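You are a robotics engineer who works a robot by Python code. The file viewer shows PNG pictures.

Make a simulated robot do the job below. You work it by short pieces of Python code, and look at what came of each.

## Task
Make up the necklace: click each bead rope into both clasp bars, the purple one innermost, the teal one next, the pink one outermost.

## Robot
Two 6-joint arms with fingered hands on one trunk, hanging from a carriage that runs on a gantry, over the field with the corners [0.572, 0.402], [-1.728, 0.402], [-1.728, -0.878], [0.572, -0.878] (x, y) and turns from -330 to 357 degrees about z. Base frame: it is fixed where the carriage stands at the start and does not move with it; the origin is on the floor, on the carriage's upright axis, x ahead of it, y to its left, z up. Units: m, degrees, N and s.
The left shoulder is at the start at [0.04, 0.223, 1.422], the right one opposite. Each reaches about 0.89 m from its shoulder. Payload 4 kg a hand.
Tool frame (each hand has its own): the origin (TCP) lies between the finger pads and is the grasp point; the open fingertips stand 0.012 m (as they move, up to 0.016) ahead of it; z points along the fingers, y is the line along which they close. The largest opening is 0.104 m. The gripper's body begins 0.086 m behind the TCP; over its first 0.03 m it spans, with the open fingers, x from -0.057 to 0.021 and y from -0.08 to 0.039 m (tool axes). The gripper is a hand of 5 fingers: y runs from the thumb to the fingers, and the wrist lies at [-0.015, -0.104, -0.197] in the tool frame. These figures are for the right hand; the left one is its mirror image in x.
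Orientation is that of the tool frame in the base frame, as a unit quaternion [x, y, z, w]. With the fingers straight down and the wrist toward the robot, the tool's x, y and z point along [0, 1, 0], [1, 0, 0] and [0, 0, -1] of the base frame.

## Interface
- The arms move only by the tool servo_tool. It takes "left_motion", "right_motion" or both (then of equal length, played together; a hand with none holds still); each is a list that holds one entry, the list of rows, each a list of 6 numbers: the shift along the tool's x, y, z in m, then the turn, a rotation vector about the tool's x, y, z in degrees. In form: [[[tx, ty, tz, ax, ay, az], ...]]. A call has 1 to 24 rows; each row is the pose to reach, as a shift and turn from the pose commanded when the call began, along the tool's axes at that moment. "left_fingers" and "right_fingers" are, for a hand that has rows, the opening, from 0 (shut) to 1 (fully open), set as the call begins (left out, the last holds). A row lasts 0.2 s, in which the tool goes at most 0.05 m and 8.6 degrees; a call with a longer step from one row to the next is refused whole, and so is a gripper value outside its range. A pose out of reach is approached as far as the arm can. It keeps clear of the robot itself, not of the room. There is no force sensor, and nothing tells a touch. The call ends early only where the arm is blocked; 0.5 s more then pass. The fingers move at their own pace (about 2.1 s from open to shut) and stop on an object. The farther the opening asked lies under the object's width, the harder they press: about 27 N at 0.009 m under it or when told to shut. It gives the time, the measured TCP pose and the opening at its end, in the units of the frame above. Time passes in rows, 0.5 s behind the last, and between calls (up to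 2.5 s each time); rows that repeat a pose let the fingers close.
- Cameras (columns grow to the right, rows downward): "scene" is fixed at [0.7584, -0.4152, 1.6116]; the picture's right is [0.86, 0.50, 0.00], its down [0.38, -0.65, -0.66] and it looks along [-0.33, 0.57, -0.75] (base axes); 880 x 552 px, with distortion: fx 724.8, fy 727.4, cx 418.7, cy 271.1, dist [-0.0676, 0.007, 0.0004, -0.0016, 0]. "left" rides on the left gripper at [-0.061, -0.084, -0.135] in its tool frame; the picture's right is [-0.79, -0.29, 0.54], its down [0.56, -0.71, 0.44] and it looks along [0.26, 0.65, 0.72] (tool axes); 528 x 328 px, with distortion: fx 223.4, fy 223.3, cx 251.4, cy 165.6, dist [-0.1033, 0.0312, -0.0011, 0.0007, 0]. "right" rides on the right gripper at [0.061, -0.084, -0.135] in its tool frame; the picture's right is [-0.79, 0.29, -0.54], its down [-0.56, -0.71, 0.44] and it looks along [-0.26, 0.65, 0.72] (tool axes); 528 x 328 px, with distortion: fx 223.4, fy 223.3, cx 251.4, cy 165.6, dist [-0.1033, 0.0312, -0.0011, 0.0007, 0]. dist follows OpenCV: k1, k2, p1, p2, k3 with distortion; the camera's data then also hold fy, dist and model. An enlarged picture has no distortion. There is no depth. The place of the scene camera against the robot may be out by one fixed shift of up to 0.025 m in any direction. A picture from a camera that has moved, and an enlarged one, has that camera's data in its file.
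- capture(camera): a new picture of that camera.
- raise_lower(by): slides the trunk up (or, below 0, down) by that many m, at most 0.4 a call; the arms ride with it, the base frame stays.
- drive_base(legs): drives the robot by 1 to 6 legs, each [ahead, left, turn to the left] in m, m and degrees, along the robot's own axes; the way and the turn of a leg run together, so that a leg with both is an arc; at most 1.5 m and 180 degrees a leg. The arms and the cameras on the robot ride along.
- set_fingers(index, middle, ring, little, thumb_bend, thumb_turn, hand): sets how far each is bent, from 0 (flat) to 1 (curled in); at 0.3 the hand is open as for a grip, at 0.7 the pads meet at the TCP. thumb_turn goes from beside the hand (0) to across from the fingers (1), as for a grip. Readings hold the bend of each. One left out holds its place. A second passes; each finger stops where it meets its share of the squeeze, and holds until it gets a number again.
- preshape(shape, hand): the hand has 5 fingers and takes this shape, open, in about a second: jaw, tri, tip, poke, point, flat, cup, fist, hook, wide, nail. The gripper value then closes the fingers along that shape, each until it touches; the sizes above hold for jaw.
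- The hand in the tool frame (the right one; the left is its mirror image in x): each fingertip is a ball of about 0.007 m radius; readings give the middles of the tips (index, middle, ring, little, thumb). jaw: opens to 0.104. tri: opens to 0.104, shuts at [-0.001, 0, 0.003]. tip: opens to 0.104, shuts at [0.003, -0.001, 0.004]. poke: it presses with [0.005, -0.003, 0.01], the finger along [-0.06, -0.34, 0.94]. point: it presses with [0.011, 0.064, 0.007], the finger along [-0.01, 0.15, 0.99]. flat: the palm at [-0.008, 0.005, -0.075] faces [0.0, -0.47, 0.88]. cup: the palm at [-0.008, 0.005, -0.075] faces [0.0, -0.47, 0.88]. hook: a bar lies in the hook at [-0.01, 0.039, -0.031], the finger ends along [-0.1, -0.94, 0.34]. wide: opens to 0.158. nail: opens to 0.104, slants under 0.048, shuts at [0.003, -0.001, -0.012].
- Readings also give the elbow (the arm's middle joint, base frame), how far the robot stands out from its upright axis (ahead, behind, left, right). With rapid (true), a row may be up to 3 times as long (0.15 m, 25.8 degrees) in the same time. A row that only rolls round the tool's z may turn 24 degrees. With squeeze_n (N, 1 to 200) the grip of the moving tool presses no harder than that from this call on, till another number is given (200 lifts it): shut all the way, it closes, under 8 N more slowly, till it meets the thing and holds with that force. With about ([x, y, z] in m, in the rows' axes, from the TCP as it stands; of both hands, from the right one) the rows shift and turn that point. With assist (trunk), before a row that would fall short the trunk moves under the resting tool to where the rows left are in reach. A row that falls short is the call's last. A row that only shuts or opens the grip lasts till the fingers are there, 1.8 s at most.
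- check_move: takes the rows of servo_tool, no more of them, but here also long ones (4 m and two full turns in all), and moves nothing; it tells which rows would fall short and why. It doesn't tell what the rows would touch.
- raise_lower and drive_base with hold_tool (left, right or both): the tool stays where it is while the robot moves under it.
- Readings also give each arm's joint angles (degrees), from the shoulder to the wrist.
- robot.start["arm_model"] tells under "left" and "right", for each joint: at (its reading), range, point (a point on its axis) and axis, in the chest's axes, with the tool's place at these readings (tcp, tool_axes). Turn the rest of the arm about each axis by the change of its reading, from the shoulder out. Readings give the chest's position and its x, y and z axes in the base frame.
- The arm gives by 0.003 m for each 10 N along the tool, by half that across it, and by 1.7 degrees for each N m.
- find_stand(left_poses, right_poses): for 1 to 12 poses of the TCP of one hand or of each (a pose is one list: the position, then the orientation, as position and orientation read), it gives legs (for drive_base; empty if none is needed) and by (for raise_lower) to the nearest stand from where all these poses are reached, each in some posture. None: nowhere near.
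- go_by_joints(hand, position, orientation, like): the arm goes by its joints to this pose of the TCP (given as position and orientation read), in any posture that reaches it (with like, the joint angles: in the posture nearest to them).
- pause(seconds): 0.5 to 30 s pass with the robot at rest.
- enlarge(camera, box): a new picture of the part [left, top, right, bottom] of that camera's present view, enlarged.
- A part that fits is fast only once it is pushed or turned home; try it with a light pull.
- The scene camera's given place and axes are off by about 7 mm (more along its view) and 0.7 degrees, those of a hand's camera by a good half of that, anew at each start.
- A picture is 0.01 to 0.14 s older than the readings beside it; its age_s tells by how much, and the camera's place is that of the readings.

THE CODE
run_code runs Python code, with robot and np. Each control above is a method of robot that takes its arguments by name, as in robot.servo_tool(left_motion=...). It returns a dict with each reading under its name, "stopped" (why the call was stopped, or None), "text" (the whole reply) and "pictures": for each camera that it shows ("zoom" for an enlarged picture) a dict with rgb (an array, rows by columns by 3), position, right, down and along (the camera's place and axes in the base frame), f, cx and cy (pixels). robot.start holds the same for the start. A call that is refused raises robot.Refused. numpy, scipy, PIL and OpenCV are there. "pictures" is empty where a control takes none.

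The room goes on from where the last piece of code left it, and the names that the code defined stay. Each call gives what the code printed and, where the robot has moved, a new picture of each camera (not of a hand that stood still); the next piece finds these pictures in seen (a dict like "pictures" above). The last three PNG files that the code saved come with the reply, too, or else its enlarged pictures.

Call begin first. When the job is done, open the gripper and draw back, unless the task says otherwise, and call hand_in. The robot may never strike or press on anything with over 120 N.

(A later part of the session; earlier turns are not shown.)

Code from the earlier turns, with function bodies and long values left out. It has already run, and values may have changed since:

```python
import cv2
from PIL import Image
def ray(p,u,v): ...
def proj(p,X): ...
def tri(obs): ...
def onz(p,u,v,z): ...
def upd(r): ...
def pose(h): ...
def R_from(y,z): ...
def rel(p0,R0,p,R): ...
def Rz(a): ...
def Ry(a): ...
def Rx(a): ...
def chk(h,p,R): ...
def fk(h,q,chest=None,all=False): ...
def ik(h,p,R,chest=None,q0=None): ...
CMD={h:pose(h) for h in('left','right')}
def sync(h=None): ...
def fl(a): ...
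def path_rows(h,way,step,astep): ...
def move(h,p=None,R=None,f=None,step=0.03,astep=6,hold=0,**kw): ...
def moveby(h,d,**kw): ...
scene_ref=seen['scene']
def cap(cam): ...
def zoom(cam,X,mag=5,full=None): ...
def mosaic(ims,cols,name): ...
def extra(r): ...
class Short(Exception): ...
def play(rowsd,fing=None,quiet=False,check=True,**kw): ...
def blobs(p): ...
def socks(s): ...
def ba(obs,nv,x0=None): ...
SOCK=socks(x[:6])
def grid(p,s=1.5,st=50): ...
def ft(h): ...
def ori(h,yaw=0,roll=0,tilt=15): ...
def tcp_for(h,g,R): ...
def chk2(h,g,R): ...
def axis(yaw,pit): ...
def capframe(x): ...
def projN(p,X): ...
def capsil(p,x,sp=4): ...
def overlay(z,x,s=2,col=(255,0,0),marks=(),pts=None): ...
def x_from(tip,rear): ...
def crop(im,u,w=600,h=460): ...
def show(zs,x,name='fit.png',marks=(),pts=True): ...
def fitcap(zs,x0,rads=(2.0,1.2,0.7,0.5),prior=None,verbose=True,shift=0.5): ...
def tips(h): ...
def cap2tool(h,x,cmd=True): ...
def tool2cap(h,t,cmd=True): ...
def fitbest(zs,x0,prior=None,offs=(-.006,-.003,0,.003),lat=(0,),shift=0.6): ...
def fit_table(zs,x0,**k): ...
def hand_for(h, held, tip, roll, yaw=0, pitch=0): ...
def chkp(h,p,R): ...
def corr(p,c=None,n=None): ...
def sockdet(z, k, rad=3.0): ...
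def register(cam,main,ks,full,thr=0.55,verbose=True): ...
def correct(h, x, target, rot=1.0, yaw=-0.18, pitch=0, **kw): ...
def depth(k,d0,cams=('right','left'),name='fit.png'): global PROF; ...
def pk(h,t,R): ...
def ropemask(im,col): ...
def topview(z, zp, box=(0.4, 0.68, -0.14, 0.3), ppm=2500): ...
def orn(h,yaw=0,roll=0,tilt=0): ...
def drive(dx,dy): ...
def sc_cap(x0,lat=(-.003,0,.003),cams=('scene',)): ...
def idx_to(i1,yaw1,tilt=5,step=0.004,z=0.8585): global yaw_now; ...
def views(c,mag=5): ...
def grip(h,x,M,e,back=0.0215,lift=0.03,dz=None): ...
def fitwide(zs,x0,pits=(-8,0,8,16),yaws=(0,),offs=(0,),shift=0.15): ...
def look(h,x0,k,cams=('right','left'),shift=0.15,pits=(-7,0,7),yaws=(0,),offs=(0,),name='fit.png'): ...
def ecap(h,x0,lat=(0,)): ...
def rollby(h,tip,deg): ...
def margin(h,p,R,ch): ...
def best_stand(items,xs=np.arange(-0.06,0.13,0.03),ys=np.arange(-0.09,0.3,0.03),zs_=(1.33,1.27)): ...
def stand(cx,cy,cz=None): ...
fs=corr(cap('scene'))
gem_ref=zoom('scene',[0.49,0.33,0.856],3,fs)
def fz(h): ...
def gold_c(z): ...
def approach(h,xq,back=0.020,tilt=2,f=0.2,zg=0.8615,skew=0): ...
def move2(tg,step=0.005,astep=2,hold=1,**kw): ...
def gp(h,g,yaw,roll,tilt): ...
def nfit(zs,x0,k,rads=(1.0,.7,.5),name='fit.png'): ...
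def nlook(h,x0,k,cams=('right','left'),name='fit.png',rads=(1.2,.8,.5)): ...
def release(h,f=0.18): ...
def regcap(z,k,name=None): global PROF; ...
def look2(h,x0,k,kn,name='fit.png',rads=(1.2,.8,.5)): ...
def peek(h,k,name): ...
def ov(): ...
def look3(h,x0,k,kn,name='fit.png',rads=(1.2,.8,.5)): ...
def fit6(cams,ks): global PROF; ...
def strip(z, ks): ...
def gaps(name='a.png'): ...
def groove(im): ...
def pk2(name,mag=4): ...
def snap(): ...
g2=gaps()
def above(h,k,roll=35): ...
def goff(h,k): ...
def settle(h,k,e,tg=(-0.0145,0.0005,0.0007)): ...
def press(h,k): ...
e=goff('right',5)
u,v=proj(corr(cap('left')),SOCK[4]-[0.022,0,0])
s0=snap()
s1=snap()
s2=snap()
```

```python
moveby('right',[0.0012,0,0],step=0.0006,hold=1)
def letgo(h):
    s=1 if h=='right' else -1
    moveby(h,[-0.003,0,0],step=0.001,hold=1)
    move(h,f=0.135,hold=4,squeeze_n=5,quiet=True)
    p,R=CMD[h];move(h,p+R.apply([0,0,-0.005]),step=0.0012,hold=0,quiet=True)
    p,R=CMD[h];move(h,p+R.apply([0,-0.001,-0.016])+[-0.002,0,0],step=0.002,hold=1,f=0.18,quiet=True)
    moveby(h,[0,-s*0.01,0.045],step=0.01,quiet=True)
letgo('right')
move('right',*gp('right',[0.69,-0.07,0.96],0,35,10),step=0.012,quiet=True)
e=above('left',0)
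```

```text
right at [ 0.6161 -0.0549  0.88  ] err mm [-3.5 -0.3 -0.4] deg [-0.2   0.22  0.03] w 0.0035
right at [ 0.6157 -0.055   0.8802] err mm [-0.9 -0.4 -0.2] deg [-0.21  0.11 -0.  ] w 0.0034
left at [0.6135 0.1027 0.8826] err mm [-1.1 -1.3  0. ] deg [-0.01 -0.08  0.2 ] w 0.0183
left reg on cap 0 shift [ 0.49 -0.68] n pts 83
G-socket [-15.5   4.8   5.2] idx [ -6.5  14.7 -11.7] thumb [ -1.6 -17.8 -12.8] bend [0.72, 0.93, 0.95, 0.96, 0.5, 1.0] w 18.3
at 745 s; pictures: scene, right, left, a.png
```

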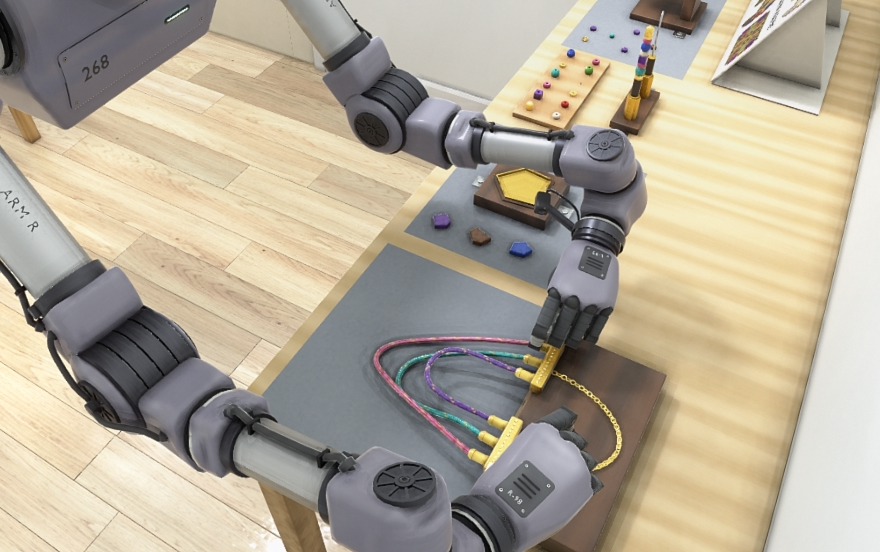

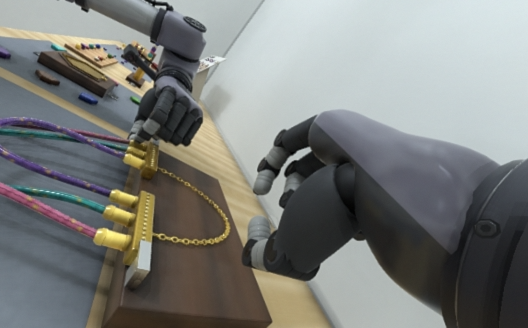

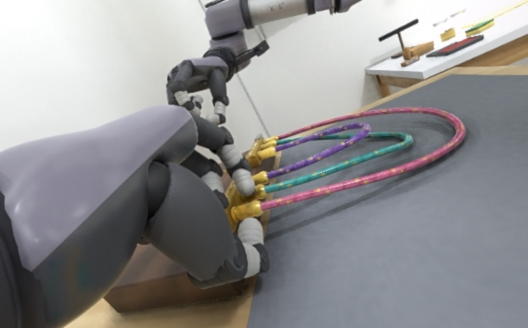

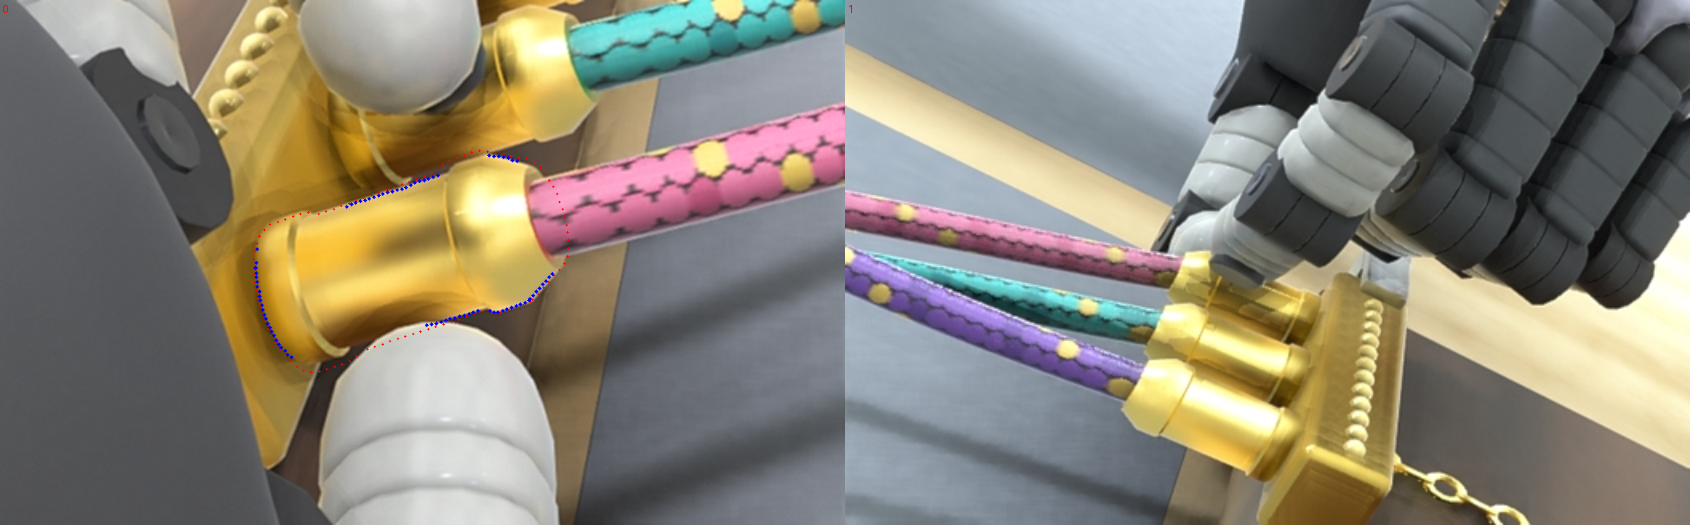

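```python
moveby('left',[0.001,-0.0022,-0.0015],step=0.0012,f=0.135,hold=3,quiet=True)
moveby('left',[0.0005,-0.0015,-0.0022],step=0.001,hold=1)
e=goff('left',0)
```

```text
left at [0.6151 0.1005 0.88  ] err mm [-1.   0.2  1.1] deg [ 0.03 -0.23  0.12] w 0.0131
left reg on cap 0 shift [-1.86 -0.83] n pts 60
G-socket [-15.8   2.2   1.3] idx [ -7.6  12.4 -12. ] thumb [ -1.6 -15.1 -12.7] bend [0.73, 0.93, 0.95, 0.96, 0.5, 1.0] w 13.1
at 747 s; pictures: scene, left, a.png
```

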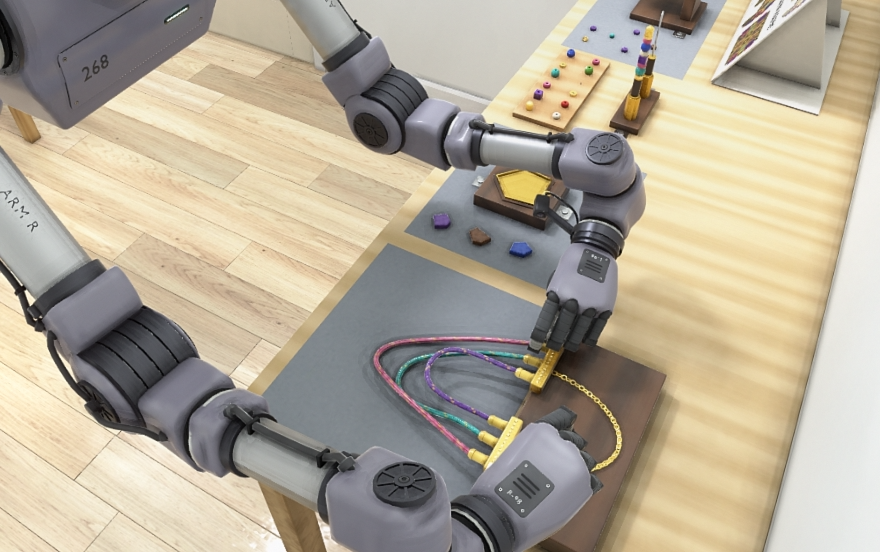

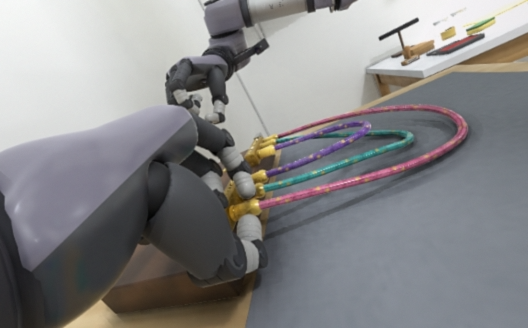

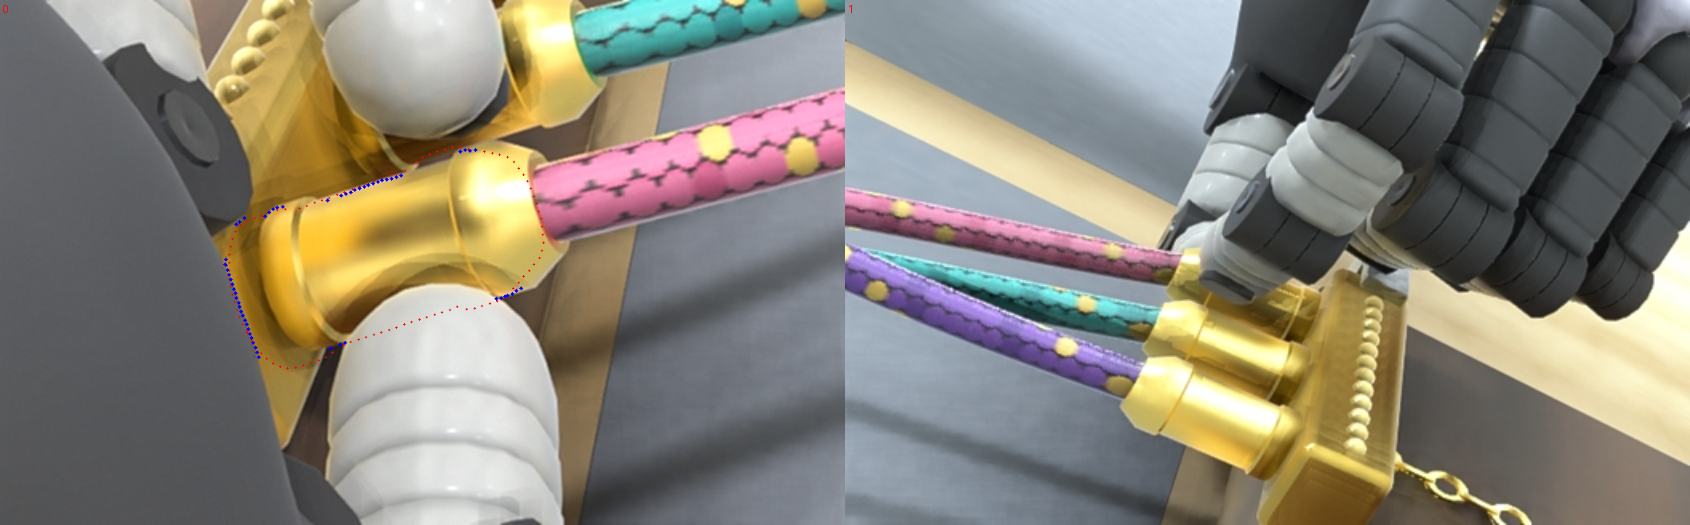

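```python
u,v=proj(corr(cap('right')),SOCK[1]-[0.022,0,0]);BOX=[int(u-44),int(v-30),int(u+44),int(v+25)]
def snapr(): return upd(robot.enlarge(camera='right',box=BOX))['pictures']['zoom']['rgb']
s0=snapr()
moveby('left',[-0.0007,-0.0006,-0.0004],quiet=True)
move('left',f=0,hold=3,squeeze_n=5,quiet=True);move('left',f=0,hold=3,squeeze_n=18);print(ft('left'));s1=snapr()
moveby('left',[0.003,0,0.0015],step=0.0008,hold=1);s2=snapr()
moveby('left',[0.0015,0,0.0004],step=0.0008,hold=1);s3=snapr();print(ft('left'))
mosaic([cv2.resize(s,None,fx=1.5,fy=1.5,interpolation=cv2.INTER_CUBIC) for s in (s0,s1,s2,s3)],2,'a.png');Image.fromarray(fz('left')['rgb']).save('b.png')
```

```text
left at [0.6163 0.0993 0.8797] err mm [ 0.9 -0.4  1.2] deg [ 0.01 -0.02  0.05] w 0.0068
idx [ -7.1   9.  -11.6] thumb [ -0.1 -10.8 -14.1] bend [0.74, 0.98, 1.0, 1.0, 0.51, 1.0] w 6.8
left at [0.6166 0.099  0.8796] err mm [-1.8 -0.7 -0.4] deg [-0.04  0.1   0.03] w 0.0058
left at [0.6168 0.099  0.8797] err mm [-3.1 -0.7 -0.7] deg [-0.06  0.18 -0.11] w 0.0058
idx [ -7.1   9.  -11.6] thumb [ -1.2 -11.1 -13.7] bend [0.75, 1.0, 1.0, 1.0, 0.52, 1.0] w 5.8
at 752 s; pictures: scene, left, a.png, b.png
```

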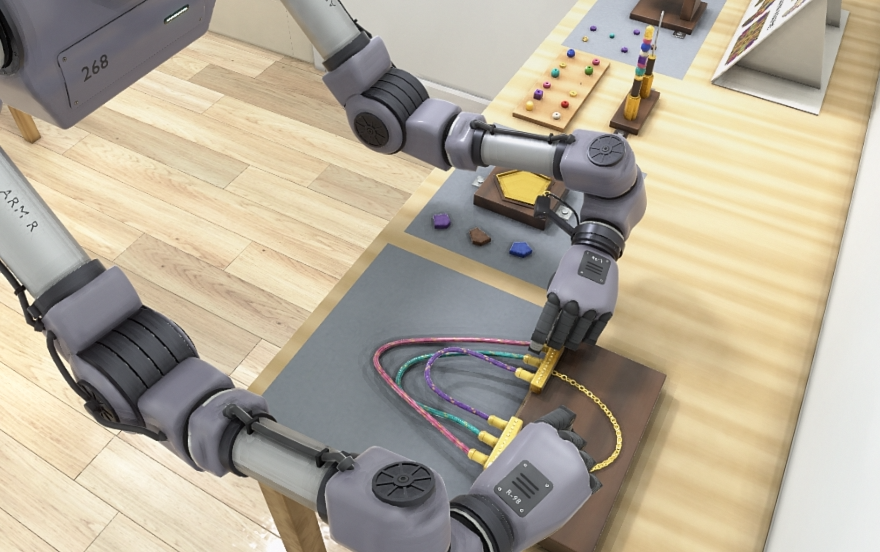

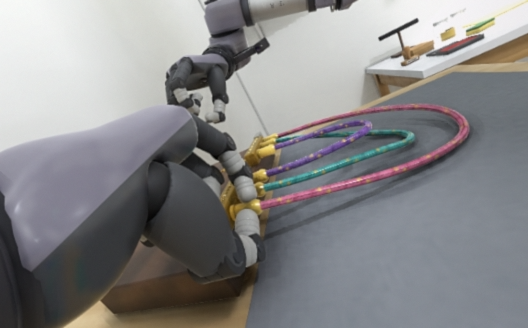

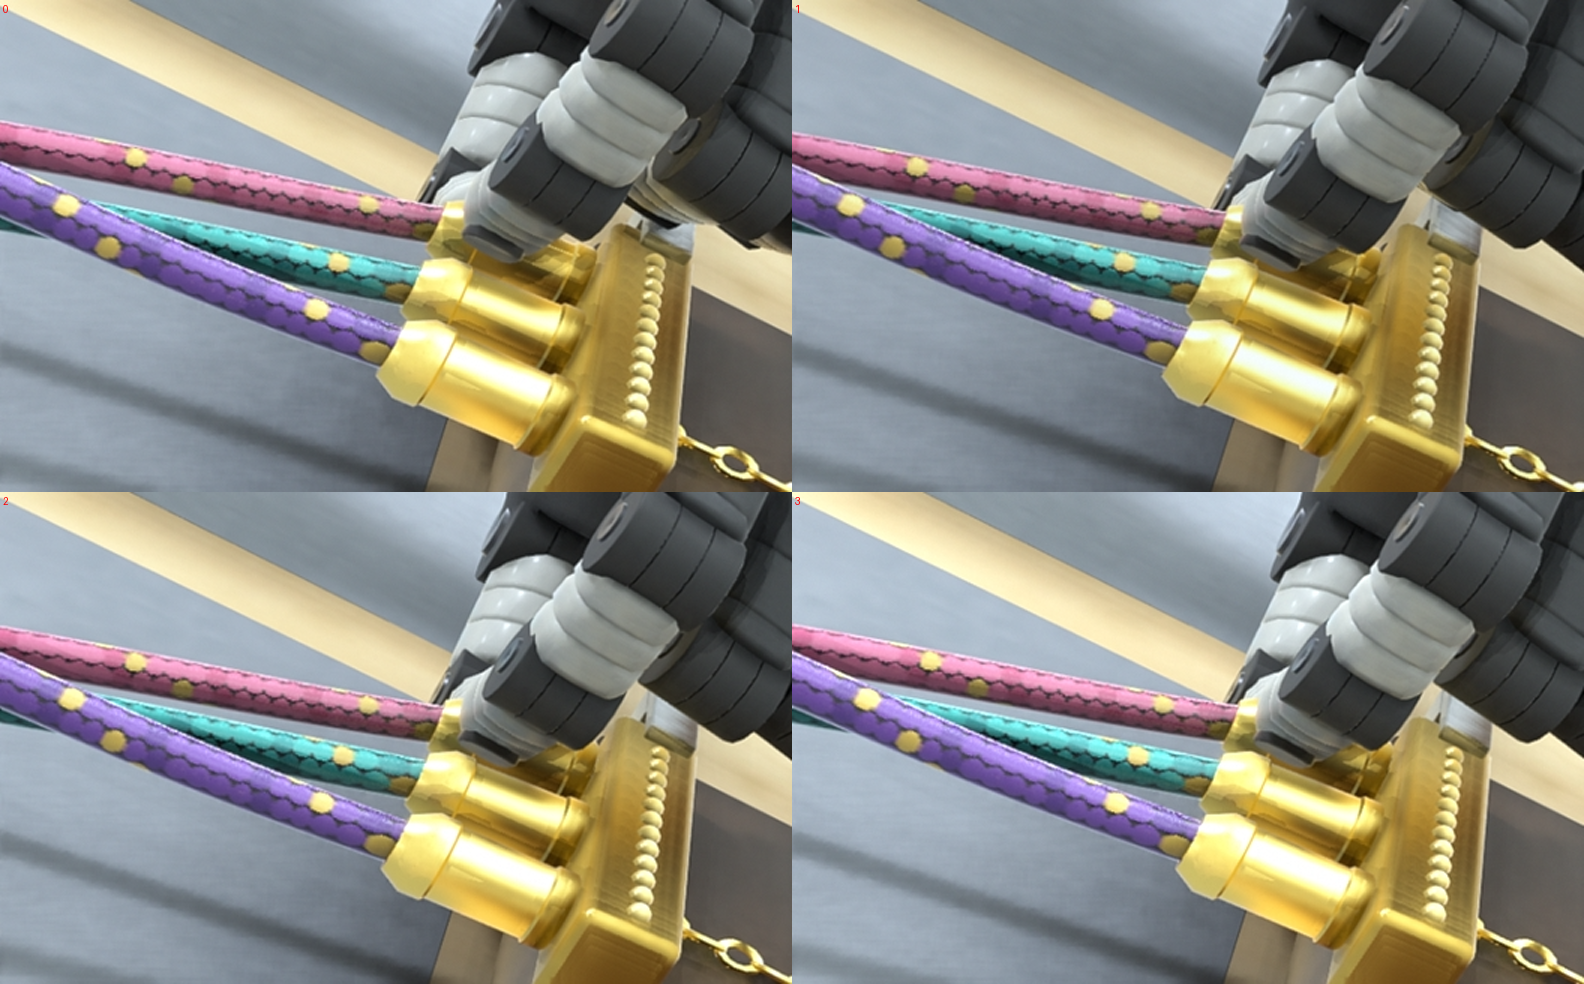

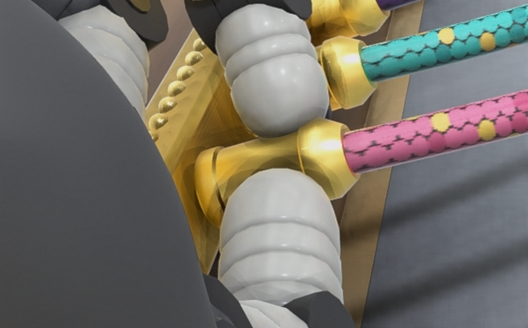

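```python
moveby('left',[0,0.0003,0.0014],step=0.0007,hold=1);s4=snapr()
moveby('left',[0.0004,0.0003,0.0012],step=0.0006,hold=1);s5=snapr();print(ft('left'))
mosaic([cv2.resize(s,None,fx=1.5,fy=1.5,interpolation=cv2.INTER_CUBIC) for s in (s0,s3,s4,s5)],2,'a.png')
```

```text
left at [0.6168 0.099  0.8802] err mm [-3.1 -1.  -1.6] deg [0.1  0.1  0.01] w 0.0056
left at [0.6151 0.0996 0.8785] err mm [-5.2 -0.7 -4.5] deg [-0.16  0.16 -0.11] w 0.0057
idx [ -7.1   7.5 -12.2] thumb [ -1.2 -11.1 -13.7] bend [0.75, 1.0, 1.0, 1.0, 0.52, 1.0] w 5.7
at 754 s; pictures: scene, a.png
```

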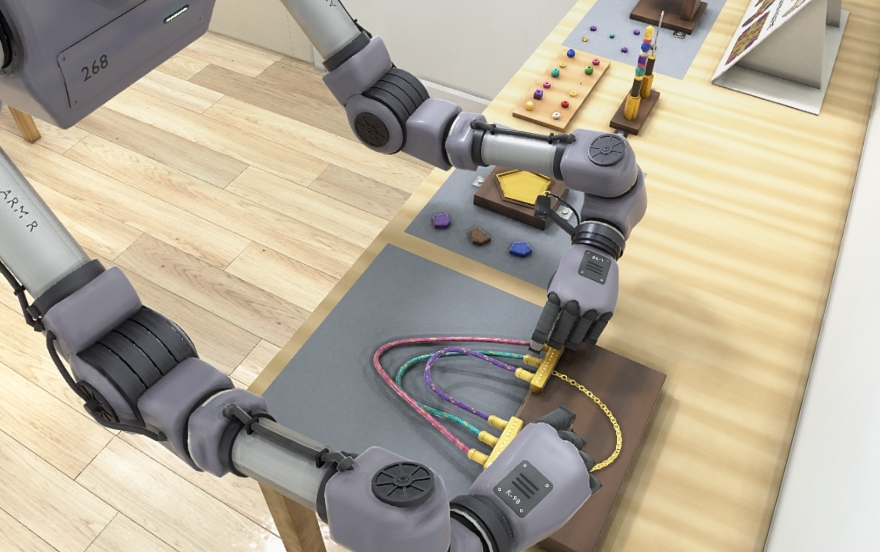

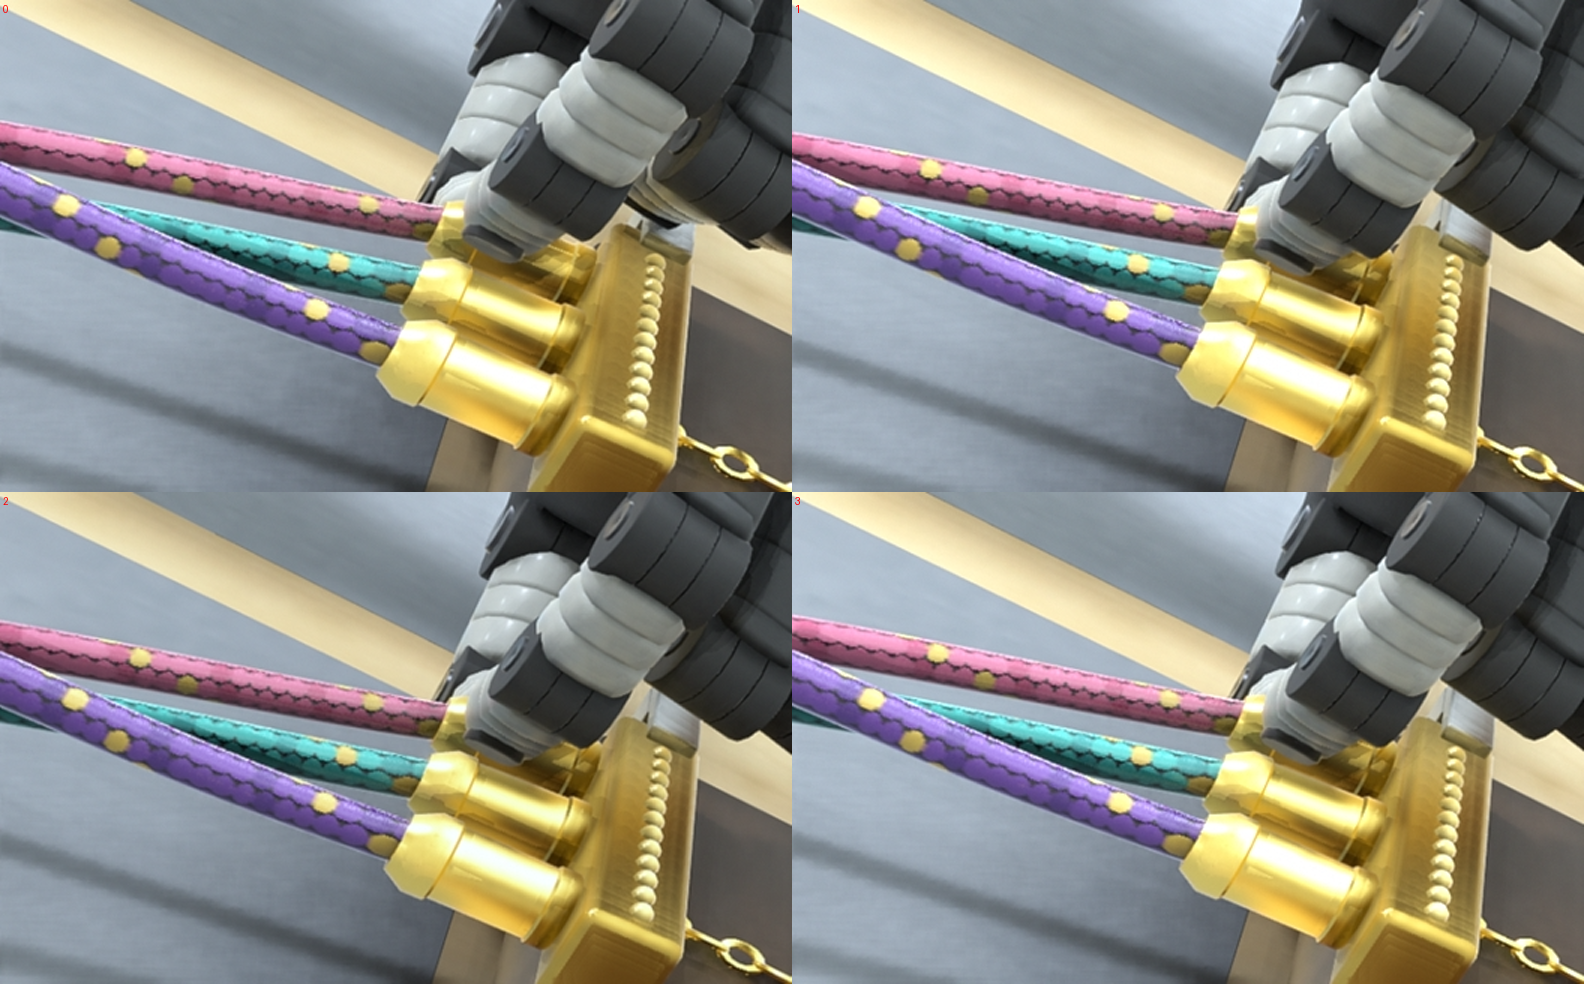

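```python
moveby('left',[-0.0025,0,0],step=0.0008,hold=1);s6=snapr()
moveby('left',[0.0018,0,-0.0003],step=0.0006,hold=1);s7=snapr()
moveby('left',[0,0,-0.001],quiet=True)
letgo('left');s8=snapr()
mosaic([cv2.resize(s,None,fx=1.5,fy=1.5,interpolation=cv2.INTER_CUBIC) for s in (s0,s6,s7,s8)],2,'b.png')
move2({'left':gp('left',[0.722,0.17,0.99],0,30,10),'right':gp('right',[0.733,-0.10,1.0],0,32,10)},step=0.012,astep=3,quiet=True)
for h in ('left','right'):
    c=corr(cap(h))['position'];moveby(h,[0.6255-c[0],0,0],step=0.01,hold=1,quiet=True)
g3=gaps();print([groove(i) for i in g2]);print([groove(i) for i in g3])
mosaic([i[:,280:] for i in g2]+[i[:,280:] for i in g3],6,'a.png')
```

```text
left at [0.6151 0.0996 0.8789] err mm [-2.7 -0.7 -4.1] deg [-0.06  0.18 -0.11] w 0.0057
left at [0.616  0.0998 0.8797] err mm [-3.6 -0.5 -3. ] deg [-0.05  0.21 -0.  ] w 0.0057
left at [0.6158 0.0989 0.8812] err mm [-0.8 -1.4 -0.5] deg [-0.03 -0.01  0.06] w 0.0056
left reg on cap 1 shift [-0.23 -0.41] n pts 113
right reg on cap 4 shift [ 0.75 -1.48] n pts 96
[np.float64(17.35), np.float64(17.26), np.float64(16.78), np.float64(17.29), np.float64(16.9), np.float64(16.82)]
[np.float64(17.39), np.float64(17.38), np.float64(16.88), np.float64(17.06), np.float64(16.83), np.float64(16.72)]
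at 769 s; pictures: scene, right, left, b.png, a.png
```

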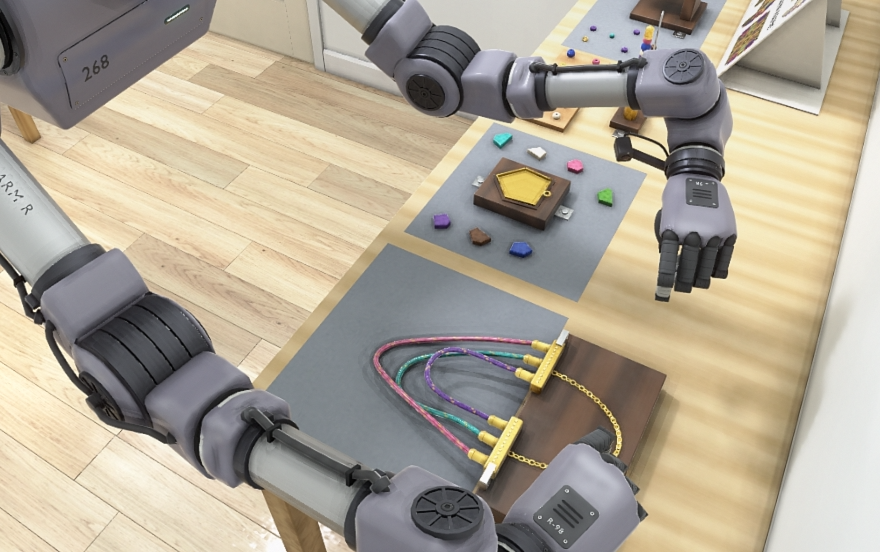

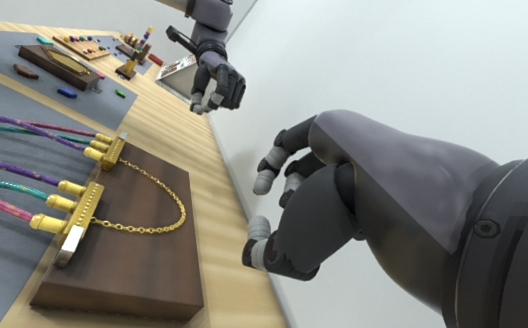

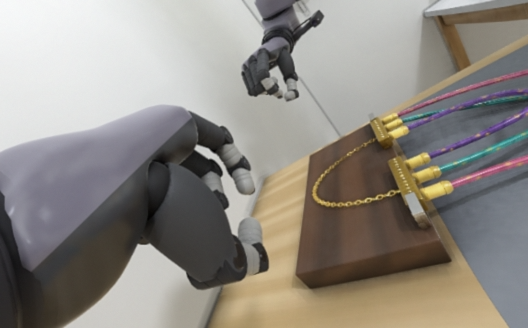

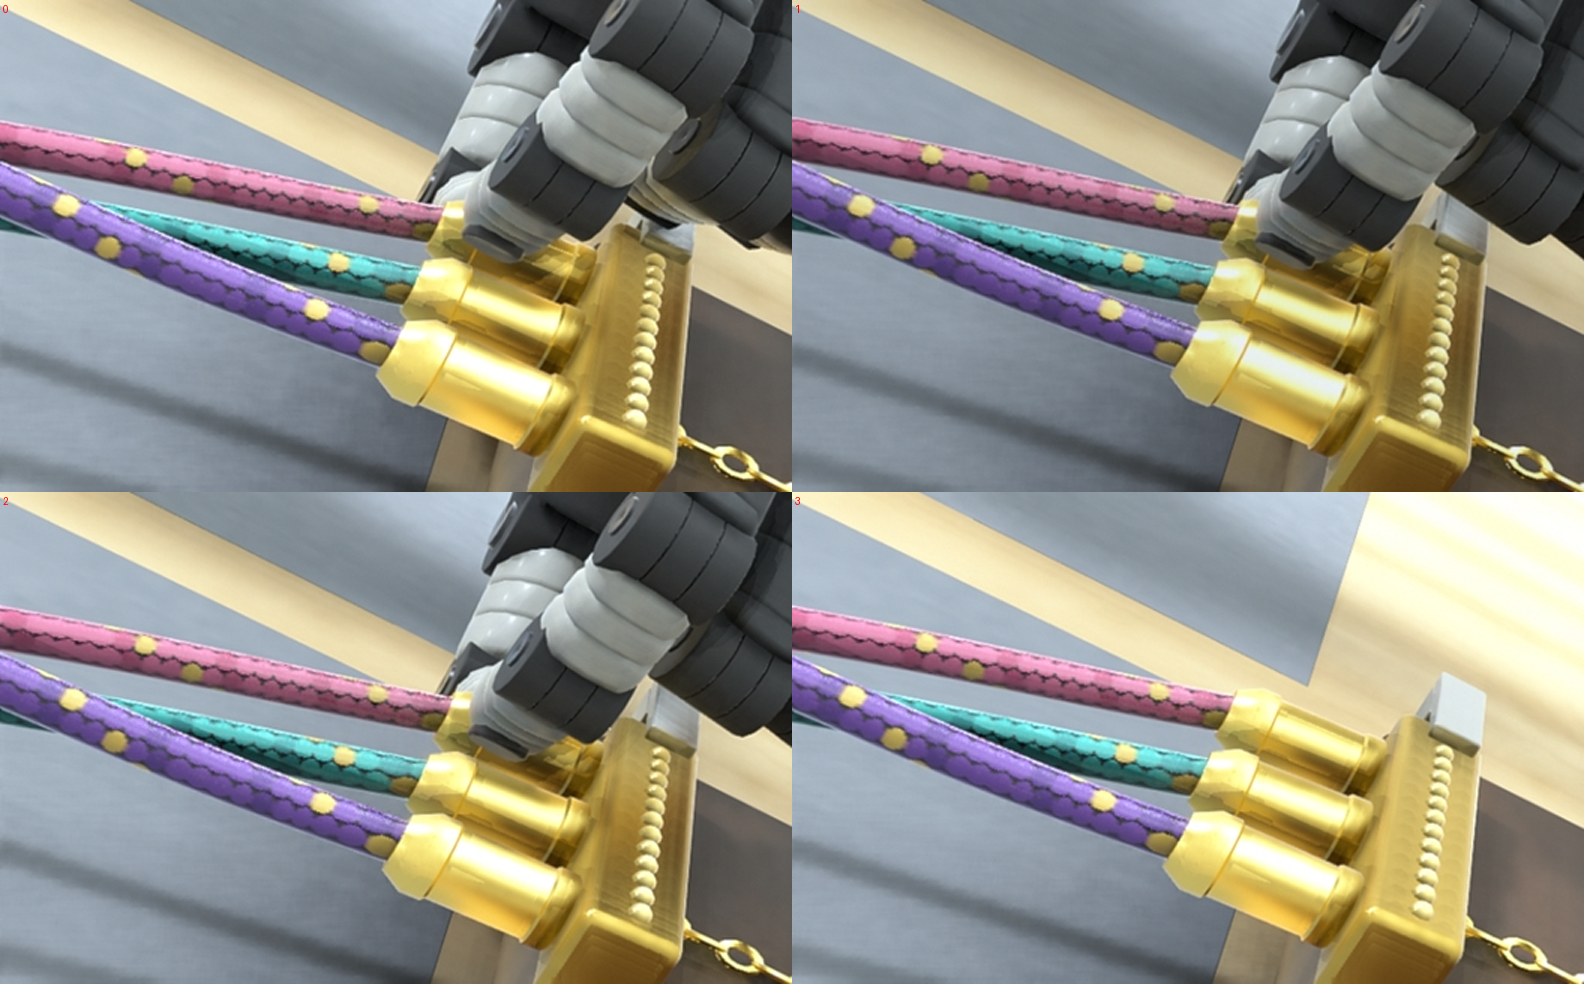

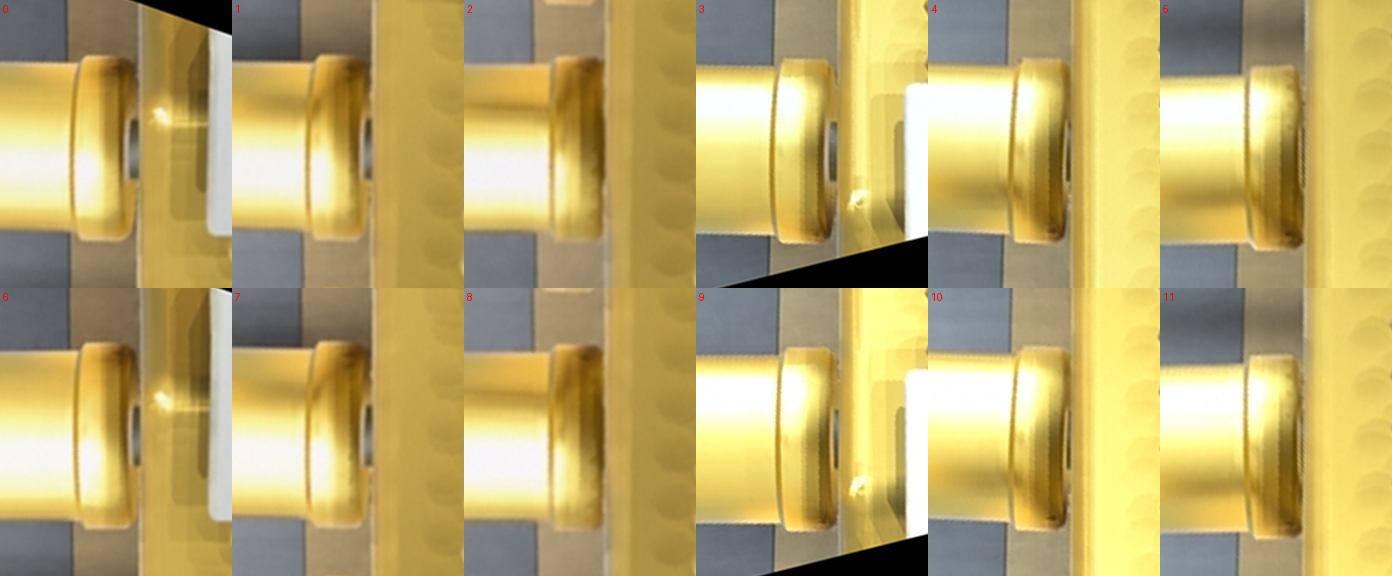

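```python
move2({'left':gp('left',[0.60,0.22,1.08],5,15,10),'right':gp('right',[0.60,-0.13,1.08],-5,15,10)},step=0.02,astep=4,quiet=True)
r=upd(robot.drive_base(legs=[[-0.08,0,0]]));print(extra(r));sync()
for h in ('left','right'): upd(robot.preshape(shape='jaw',hand=h))
play({h:[CMD[h]]*6 for h in CMD},{'left':1,'right':1},quiet=True)
ims=[]
for c in ('left','right'):
    f=cap(c);z=zoom(c,[0.52,0.02,0.875],1.6,corr(f));ims.append(z)
    print(c,corr(f)['position'])
mosaic([cv2.resize(z['rgb'],None,fx=1.6,fy=1.6) for z in ims],2,'a.png')
print(type(scene_ref),type(gem_ref))
```

```text
[]
left [0.4191 0.2993 1.1636]
right [ 0.4094 -0.2141  1.1687]
<class 'dict'> <class 'dict'>
at 776 s; pictures: scene, right, left, a.png
```

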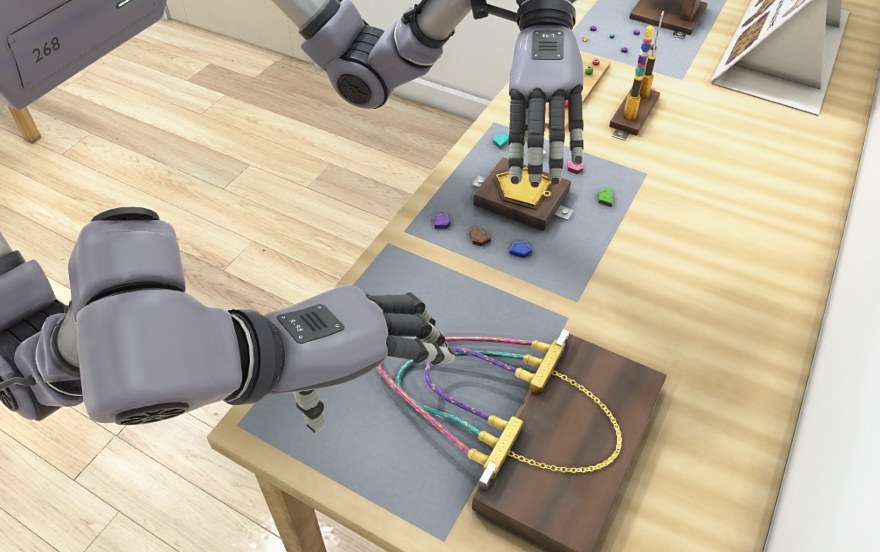

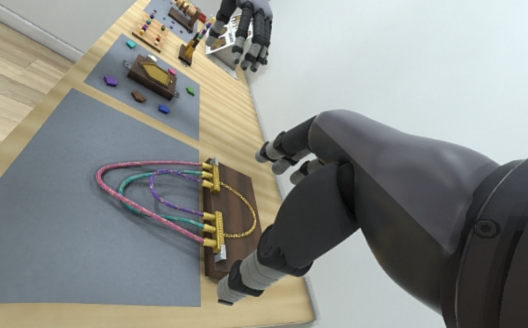

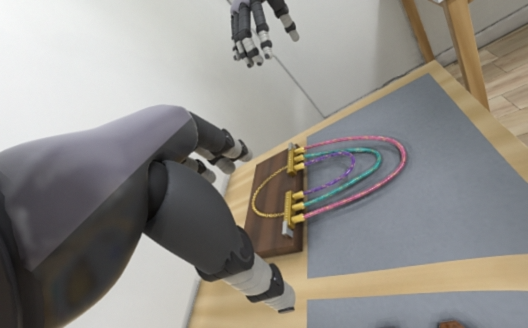

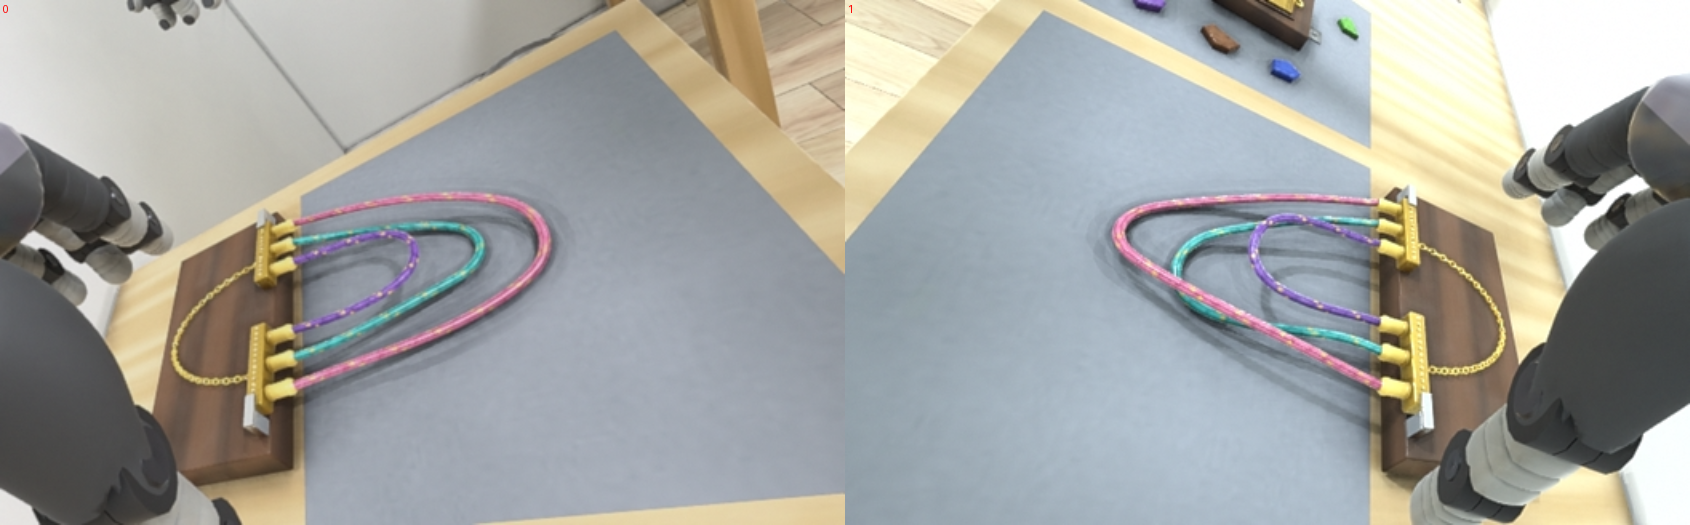

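```python
r=upd(robot.drive_base(legs=[[-0.25,0,0]]));print(extra(r));sync()
zs3=ims+[zoom('scene',[0.53,0.02,0.875],2.6,fs)]
X,Y,Z=np.meshgrid(np.arange(0.39,0.61,.001),np.arange(-0.09,0.13,.001),np.arange(0.851,0.91,.002),indexing='ij');P=np.stack([X,Y,Z],-1).reshape(-1,3)
plan=np.full(X.shape[:2]+(3,),255,np.uint8)
for nm,lo,hi,col in (('teal',78,98,(0,170,160)),('purple',125,145,(120,50,200)),('pink',160,179,(240,80,140))):
    ok=np.ones(len(P),bool)
    for z in zs3:
        hsv=cv2.cvtColor(z['rgb'],cv2.COLOR_RGB2HSV);m=((hsv[...,0]>=lo)&(hsv[...,0]<=hi)&(hsv[...,1]>70)).astype(np.uint8);m=cv2.dilate(cv2.morphologyEx(m,cv2.MORPH_CLOSE,np.ones((5,5))),np.ones((3,3)))
        U=np.rint(projN(corr(z),P)).astype(int);U[:,0]=U[:,0].clip(0,m.shape[1]-1);U[:,1]=U[:,1].clip(0,m.shape[0]-1);ok&=m[U[:,1],U[:,0]]>0
    V=ok.reshape(X.shape);plan[V.any(2)]=col;Q=P[ok]
    print(nm,[(xx,Q[(abs(Q[:,0]-xx)<.001)&(Q[:,1]<0.015)][:,1:].mean(0).round(3).tolist()) for xx in (0.48,0.5,0.52,0.55) if ((abs(Q[:,0]-xx)<.001)&(Q[:,1]<0.015)).any()])
Image.fromarray(cv2.resize(plan[::-1,::-1],None,fx=3,fy=3,interpolation=cv2.INTER_NEAREST)).save('plan.png')
mosaic([scene_ref['rgb'],cap('scene')['rgb']],2,'cmp.png')
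```

```text
[]
teal [(0.48, [0.008, 0.856]), (0.55, [-0.03, 0.877])]
purple [(0.52, [-0.002, 0.883]), (0.55, [-0.013, 0.886])]
pink [(0.48, [-0.023, 0.877]), (0.5, [-0.03, 0.882]), (0.52, [-0.038, 0.884]), (0.55, [-0.047, 0.888])]
at 778 s; pictures: scene, right, left, plan.png, cmp.png
```

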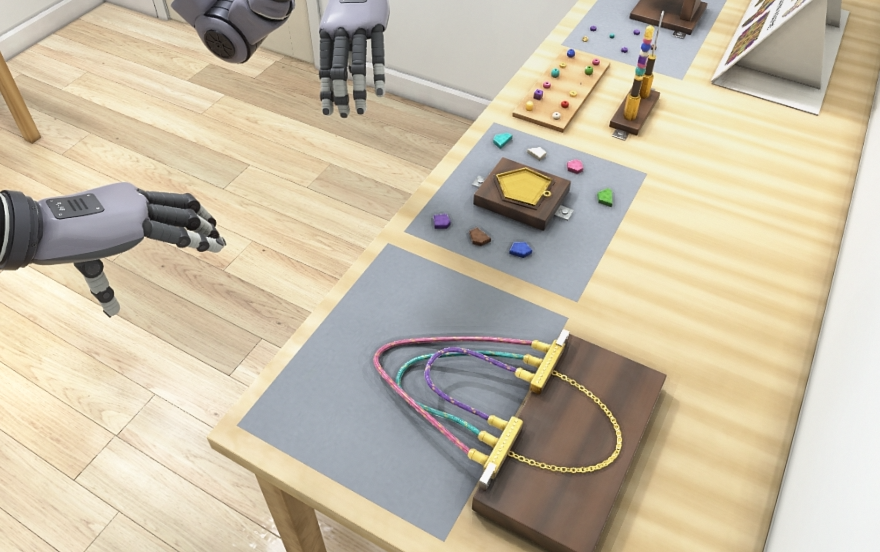

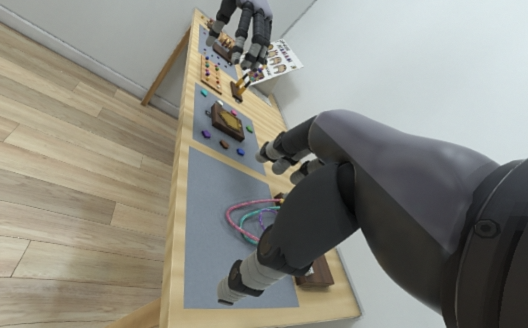

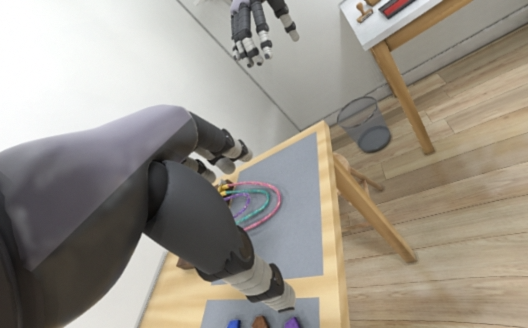

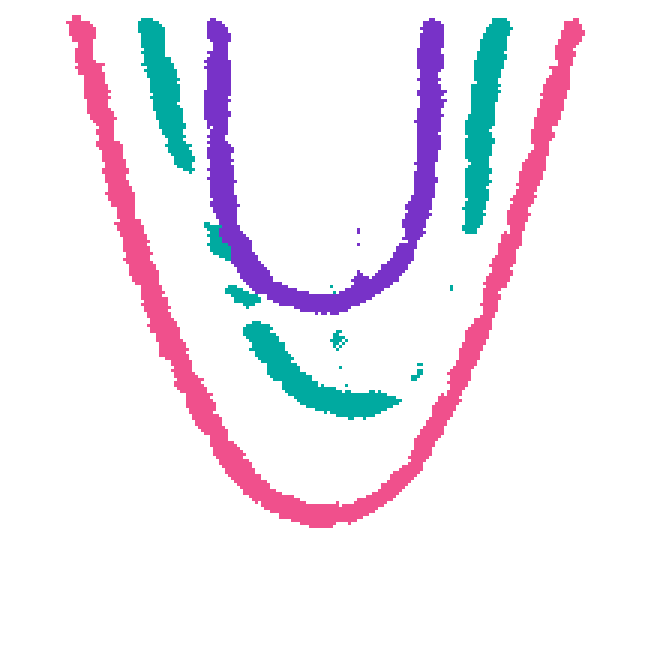

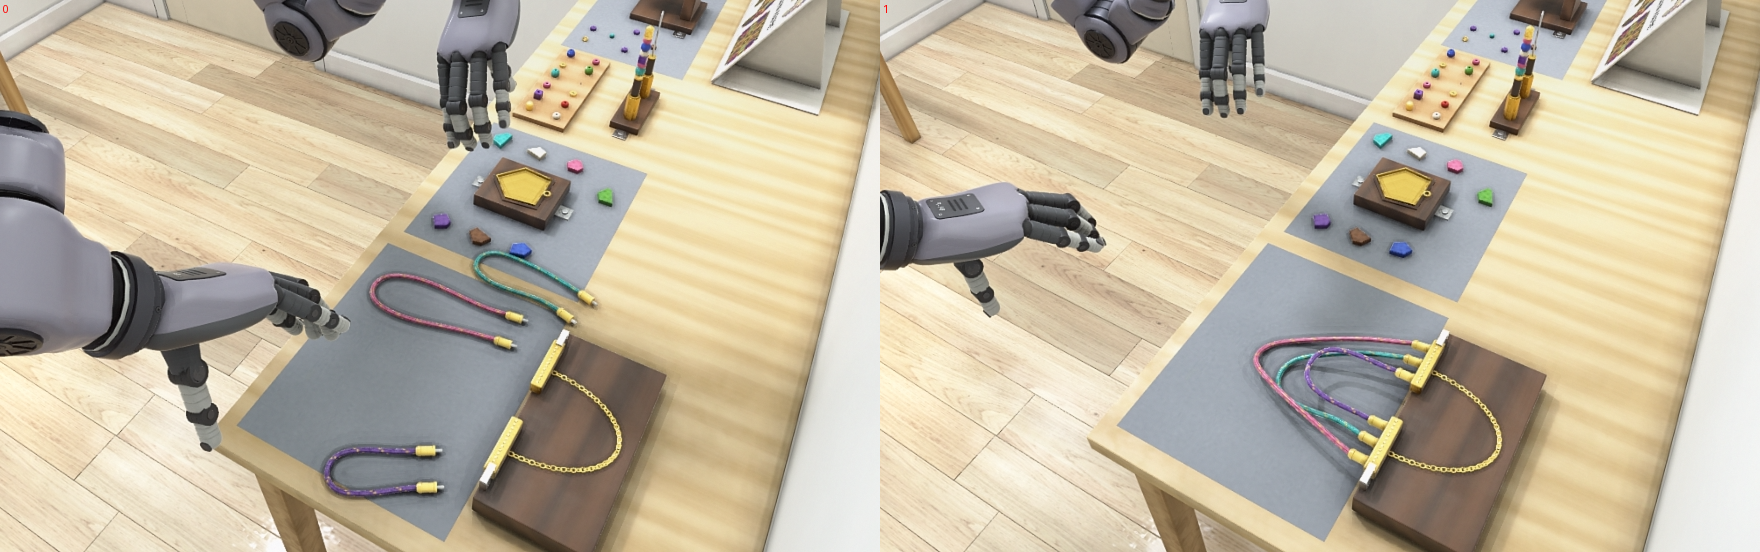

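Request:
hand_in()

```text
Handed in.
```

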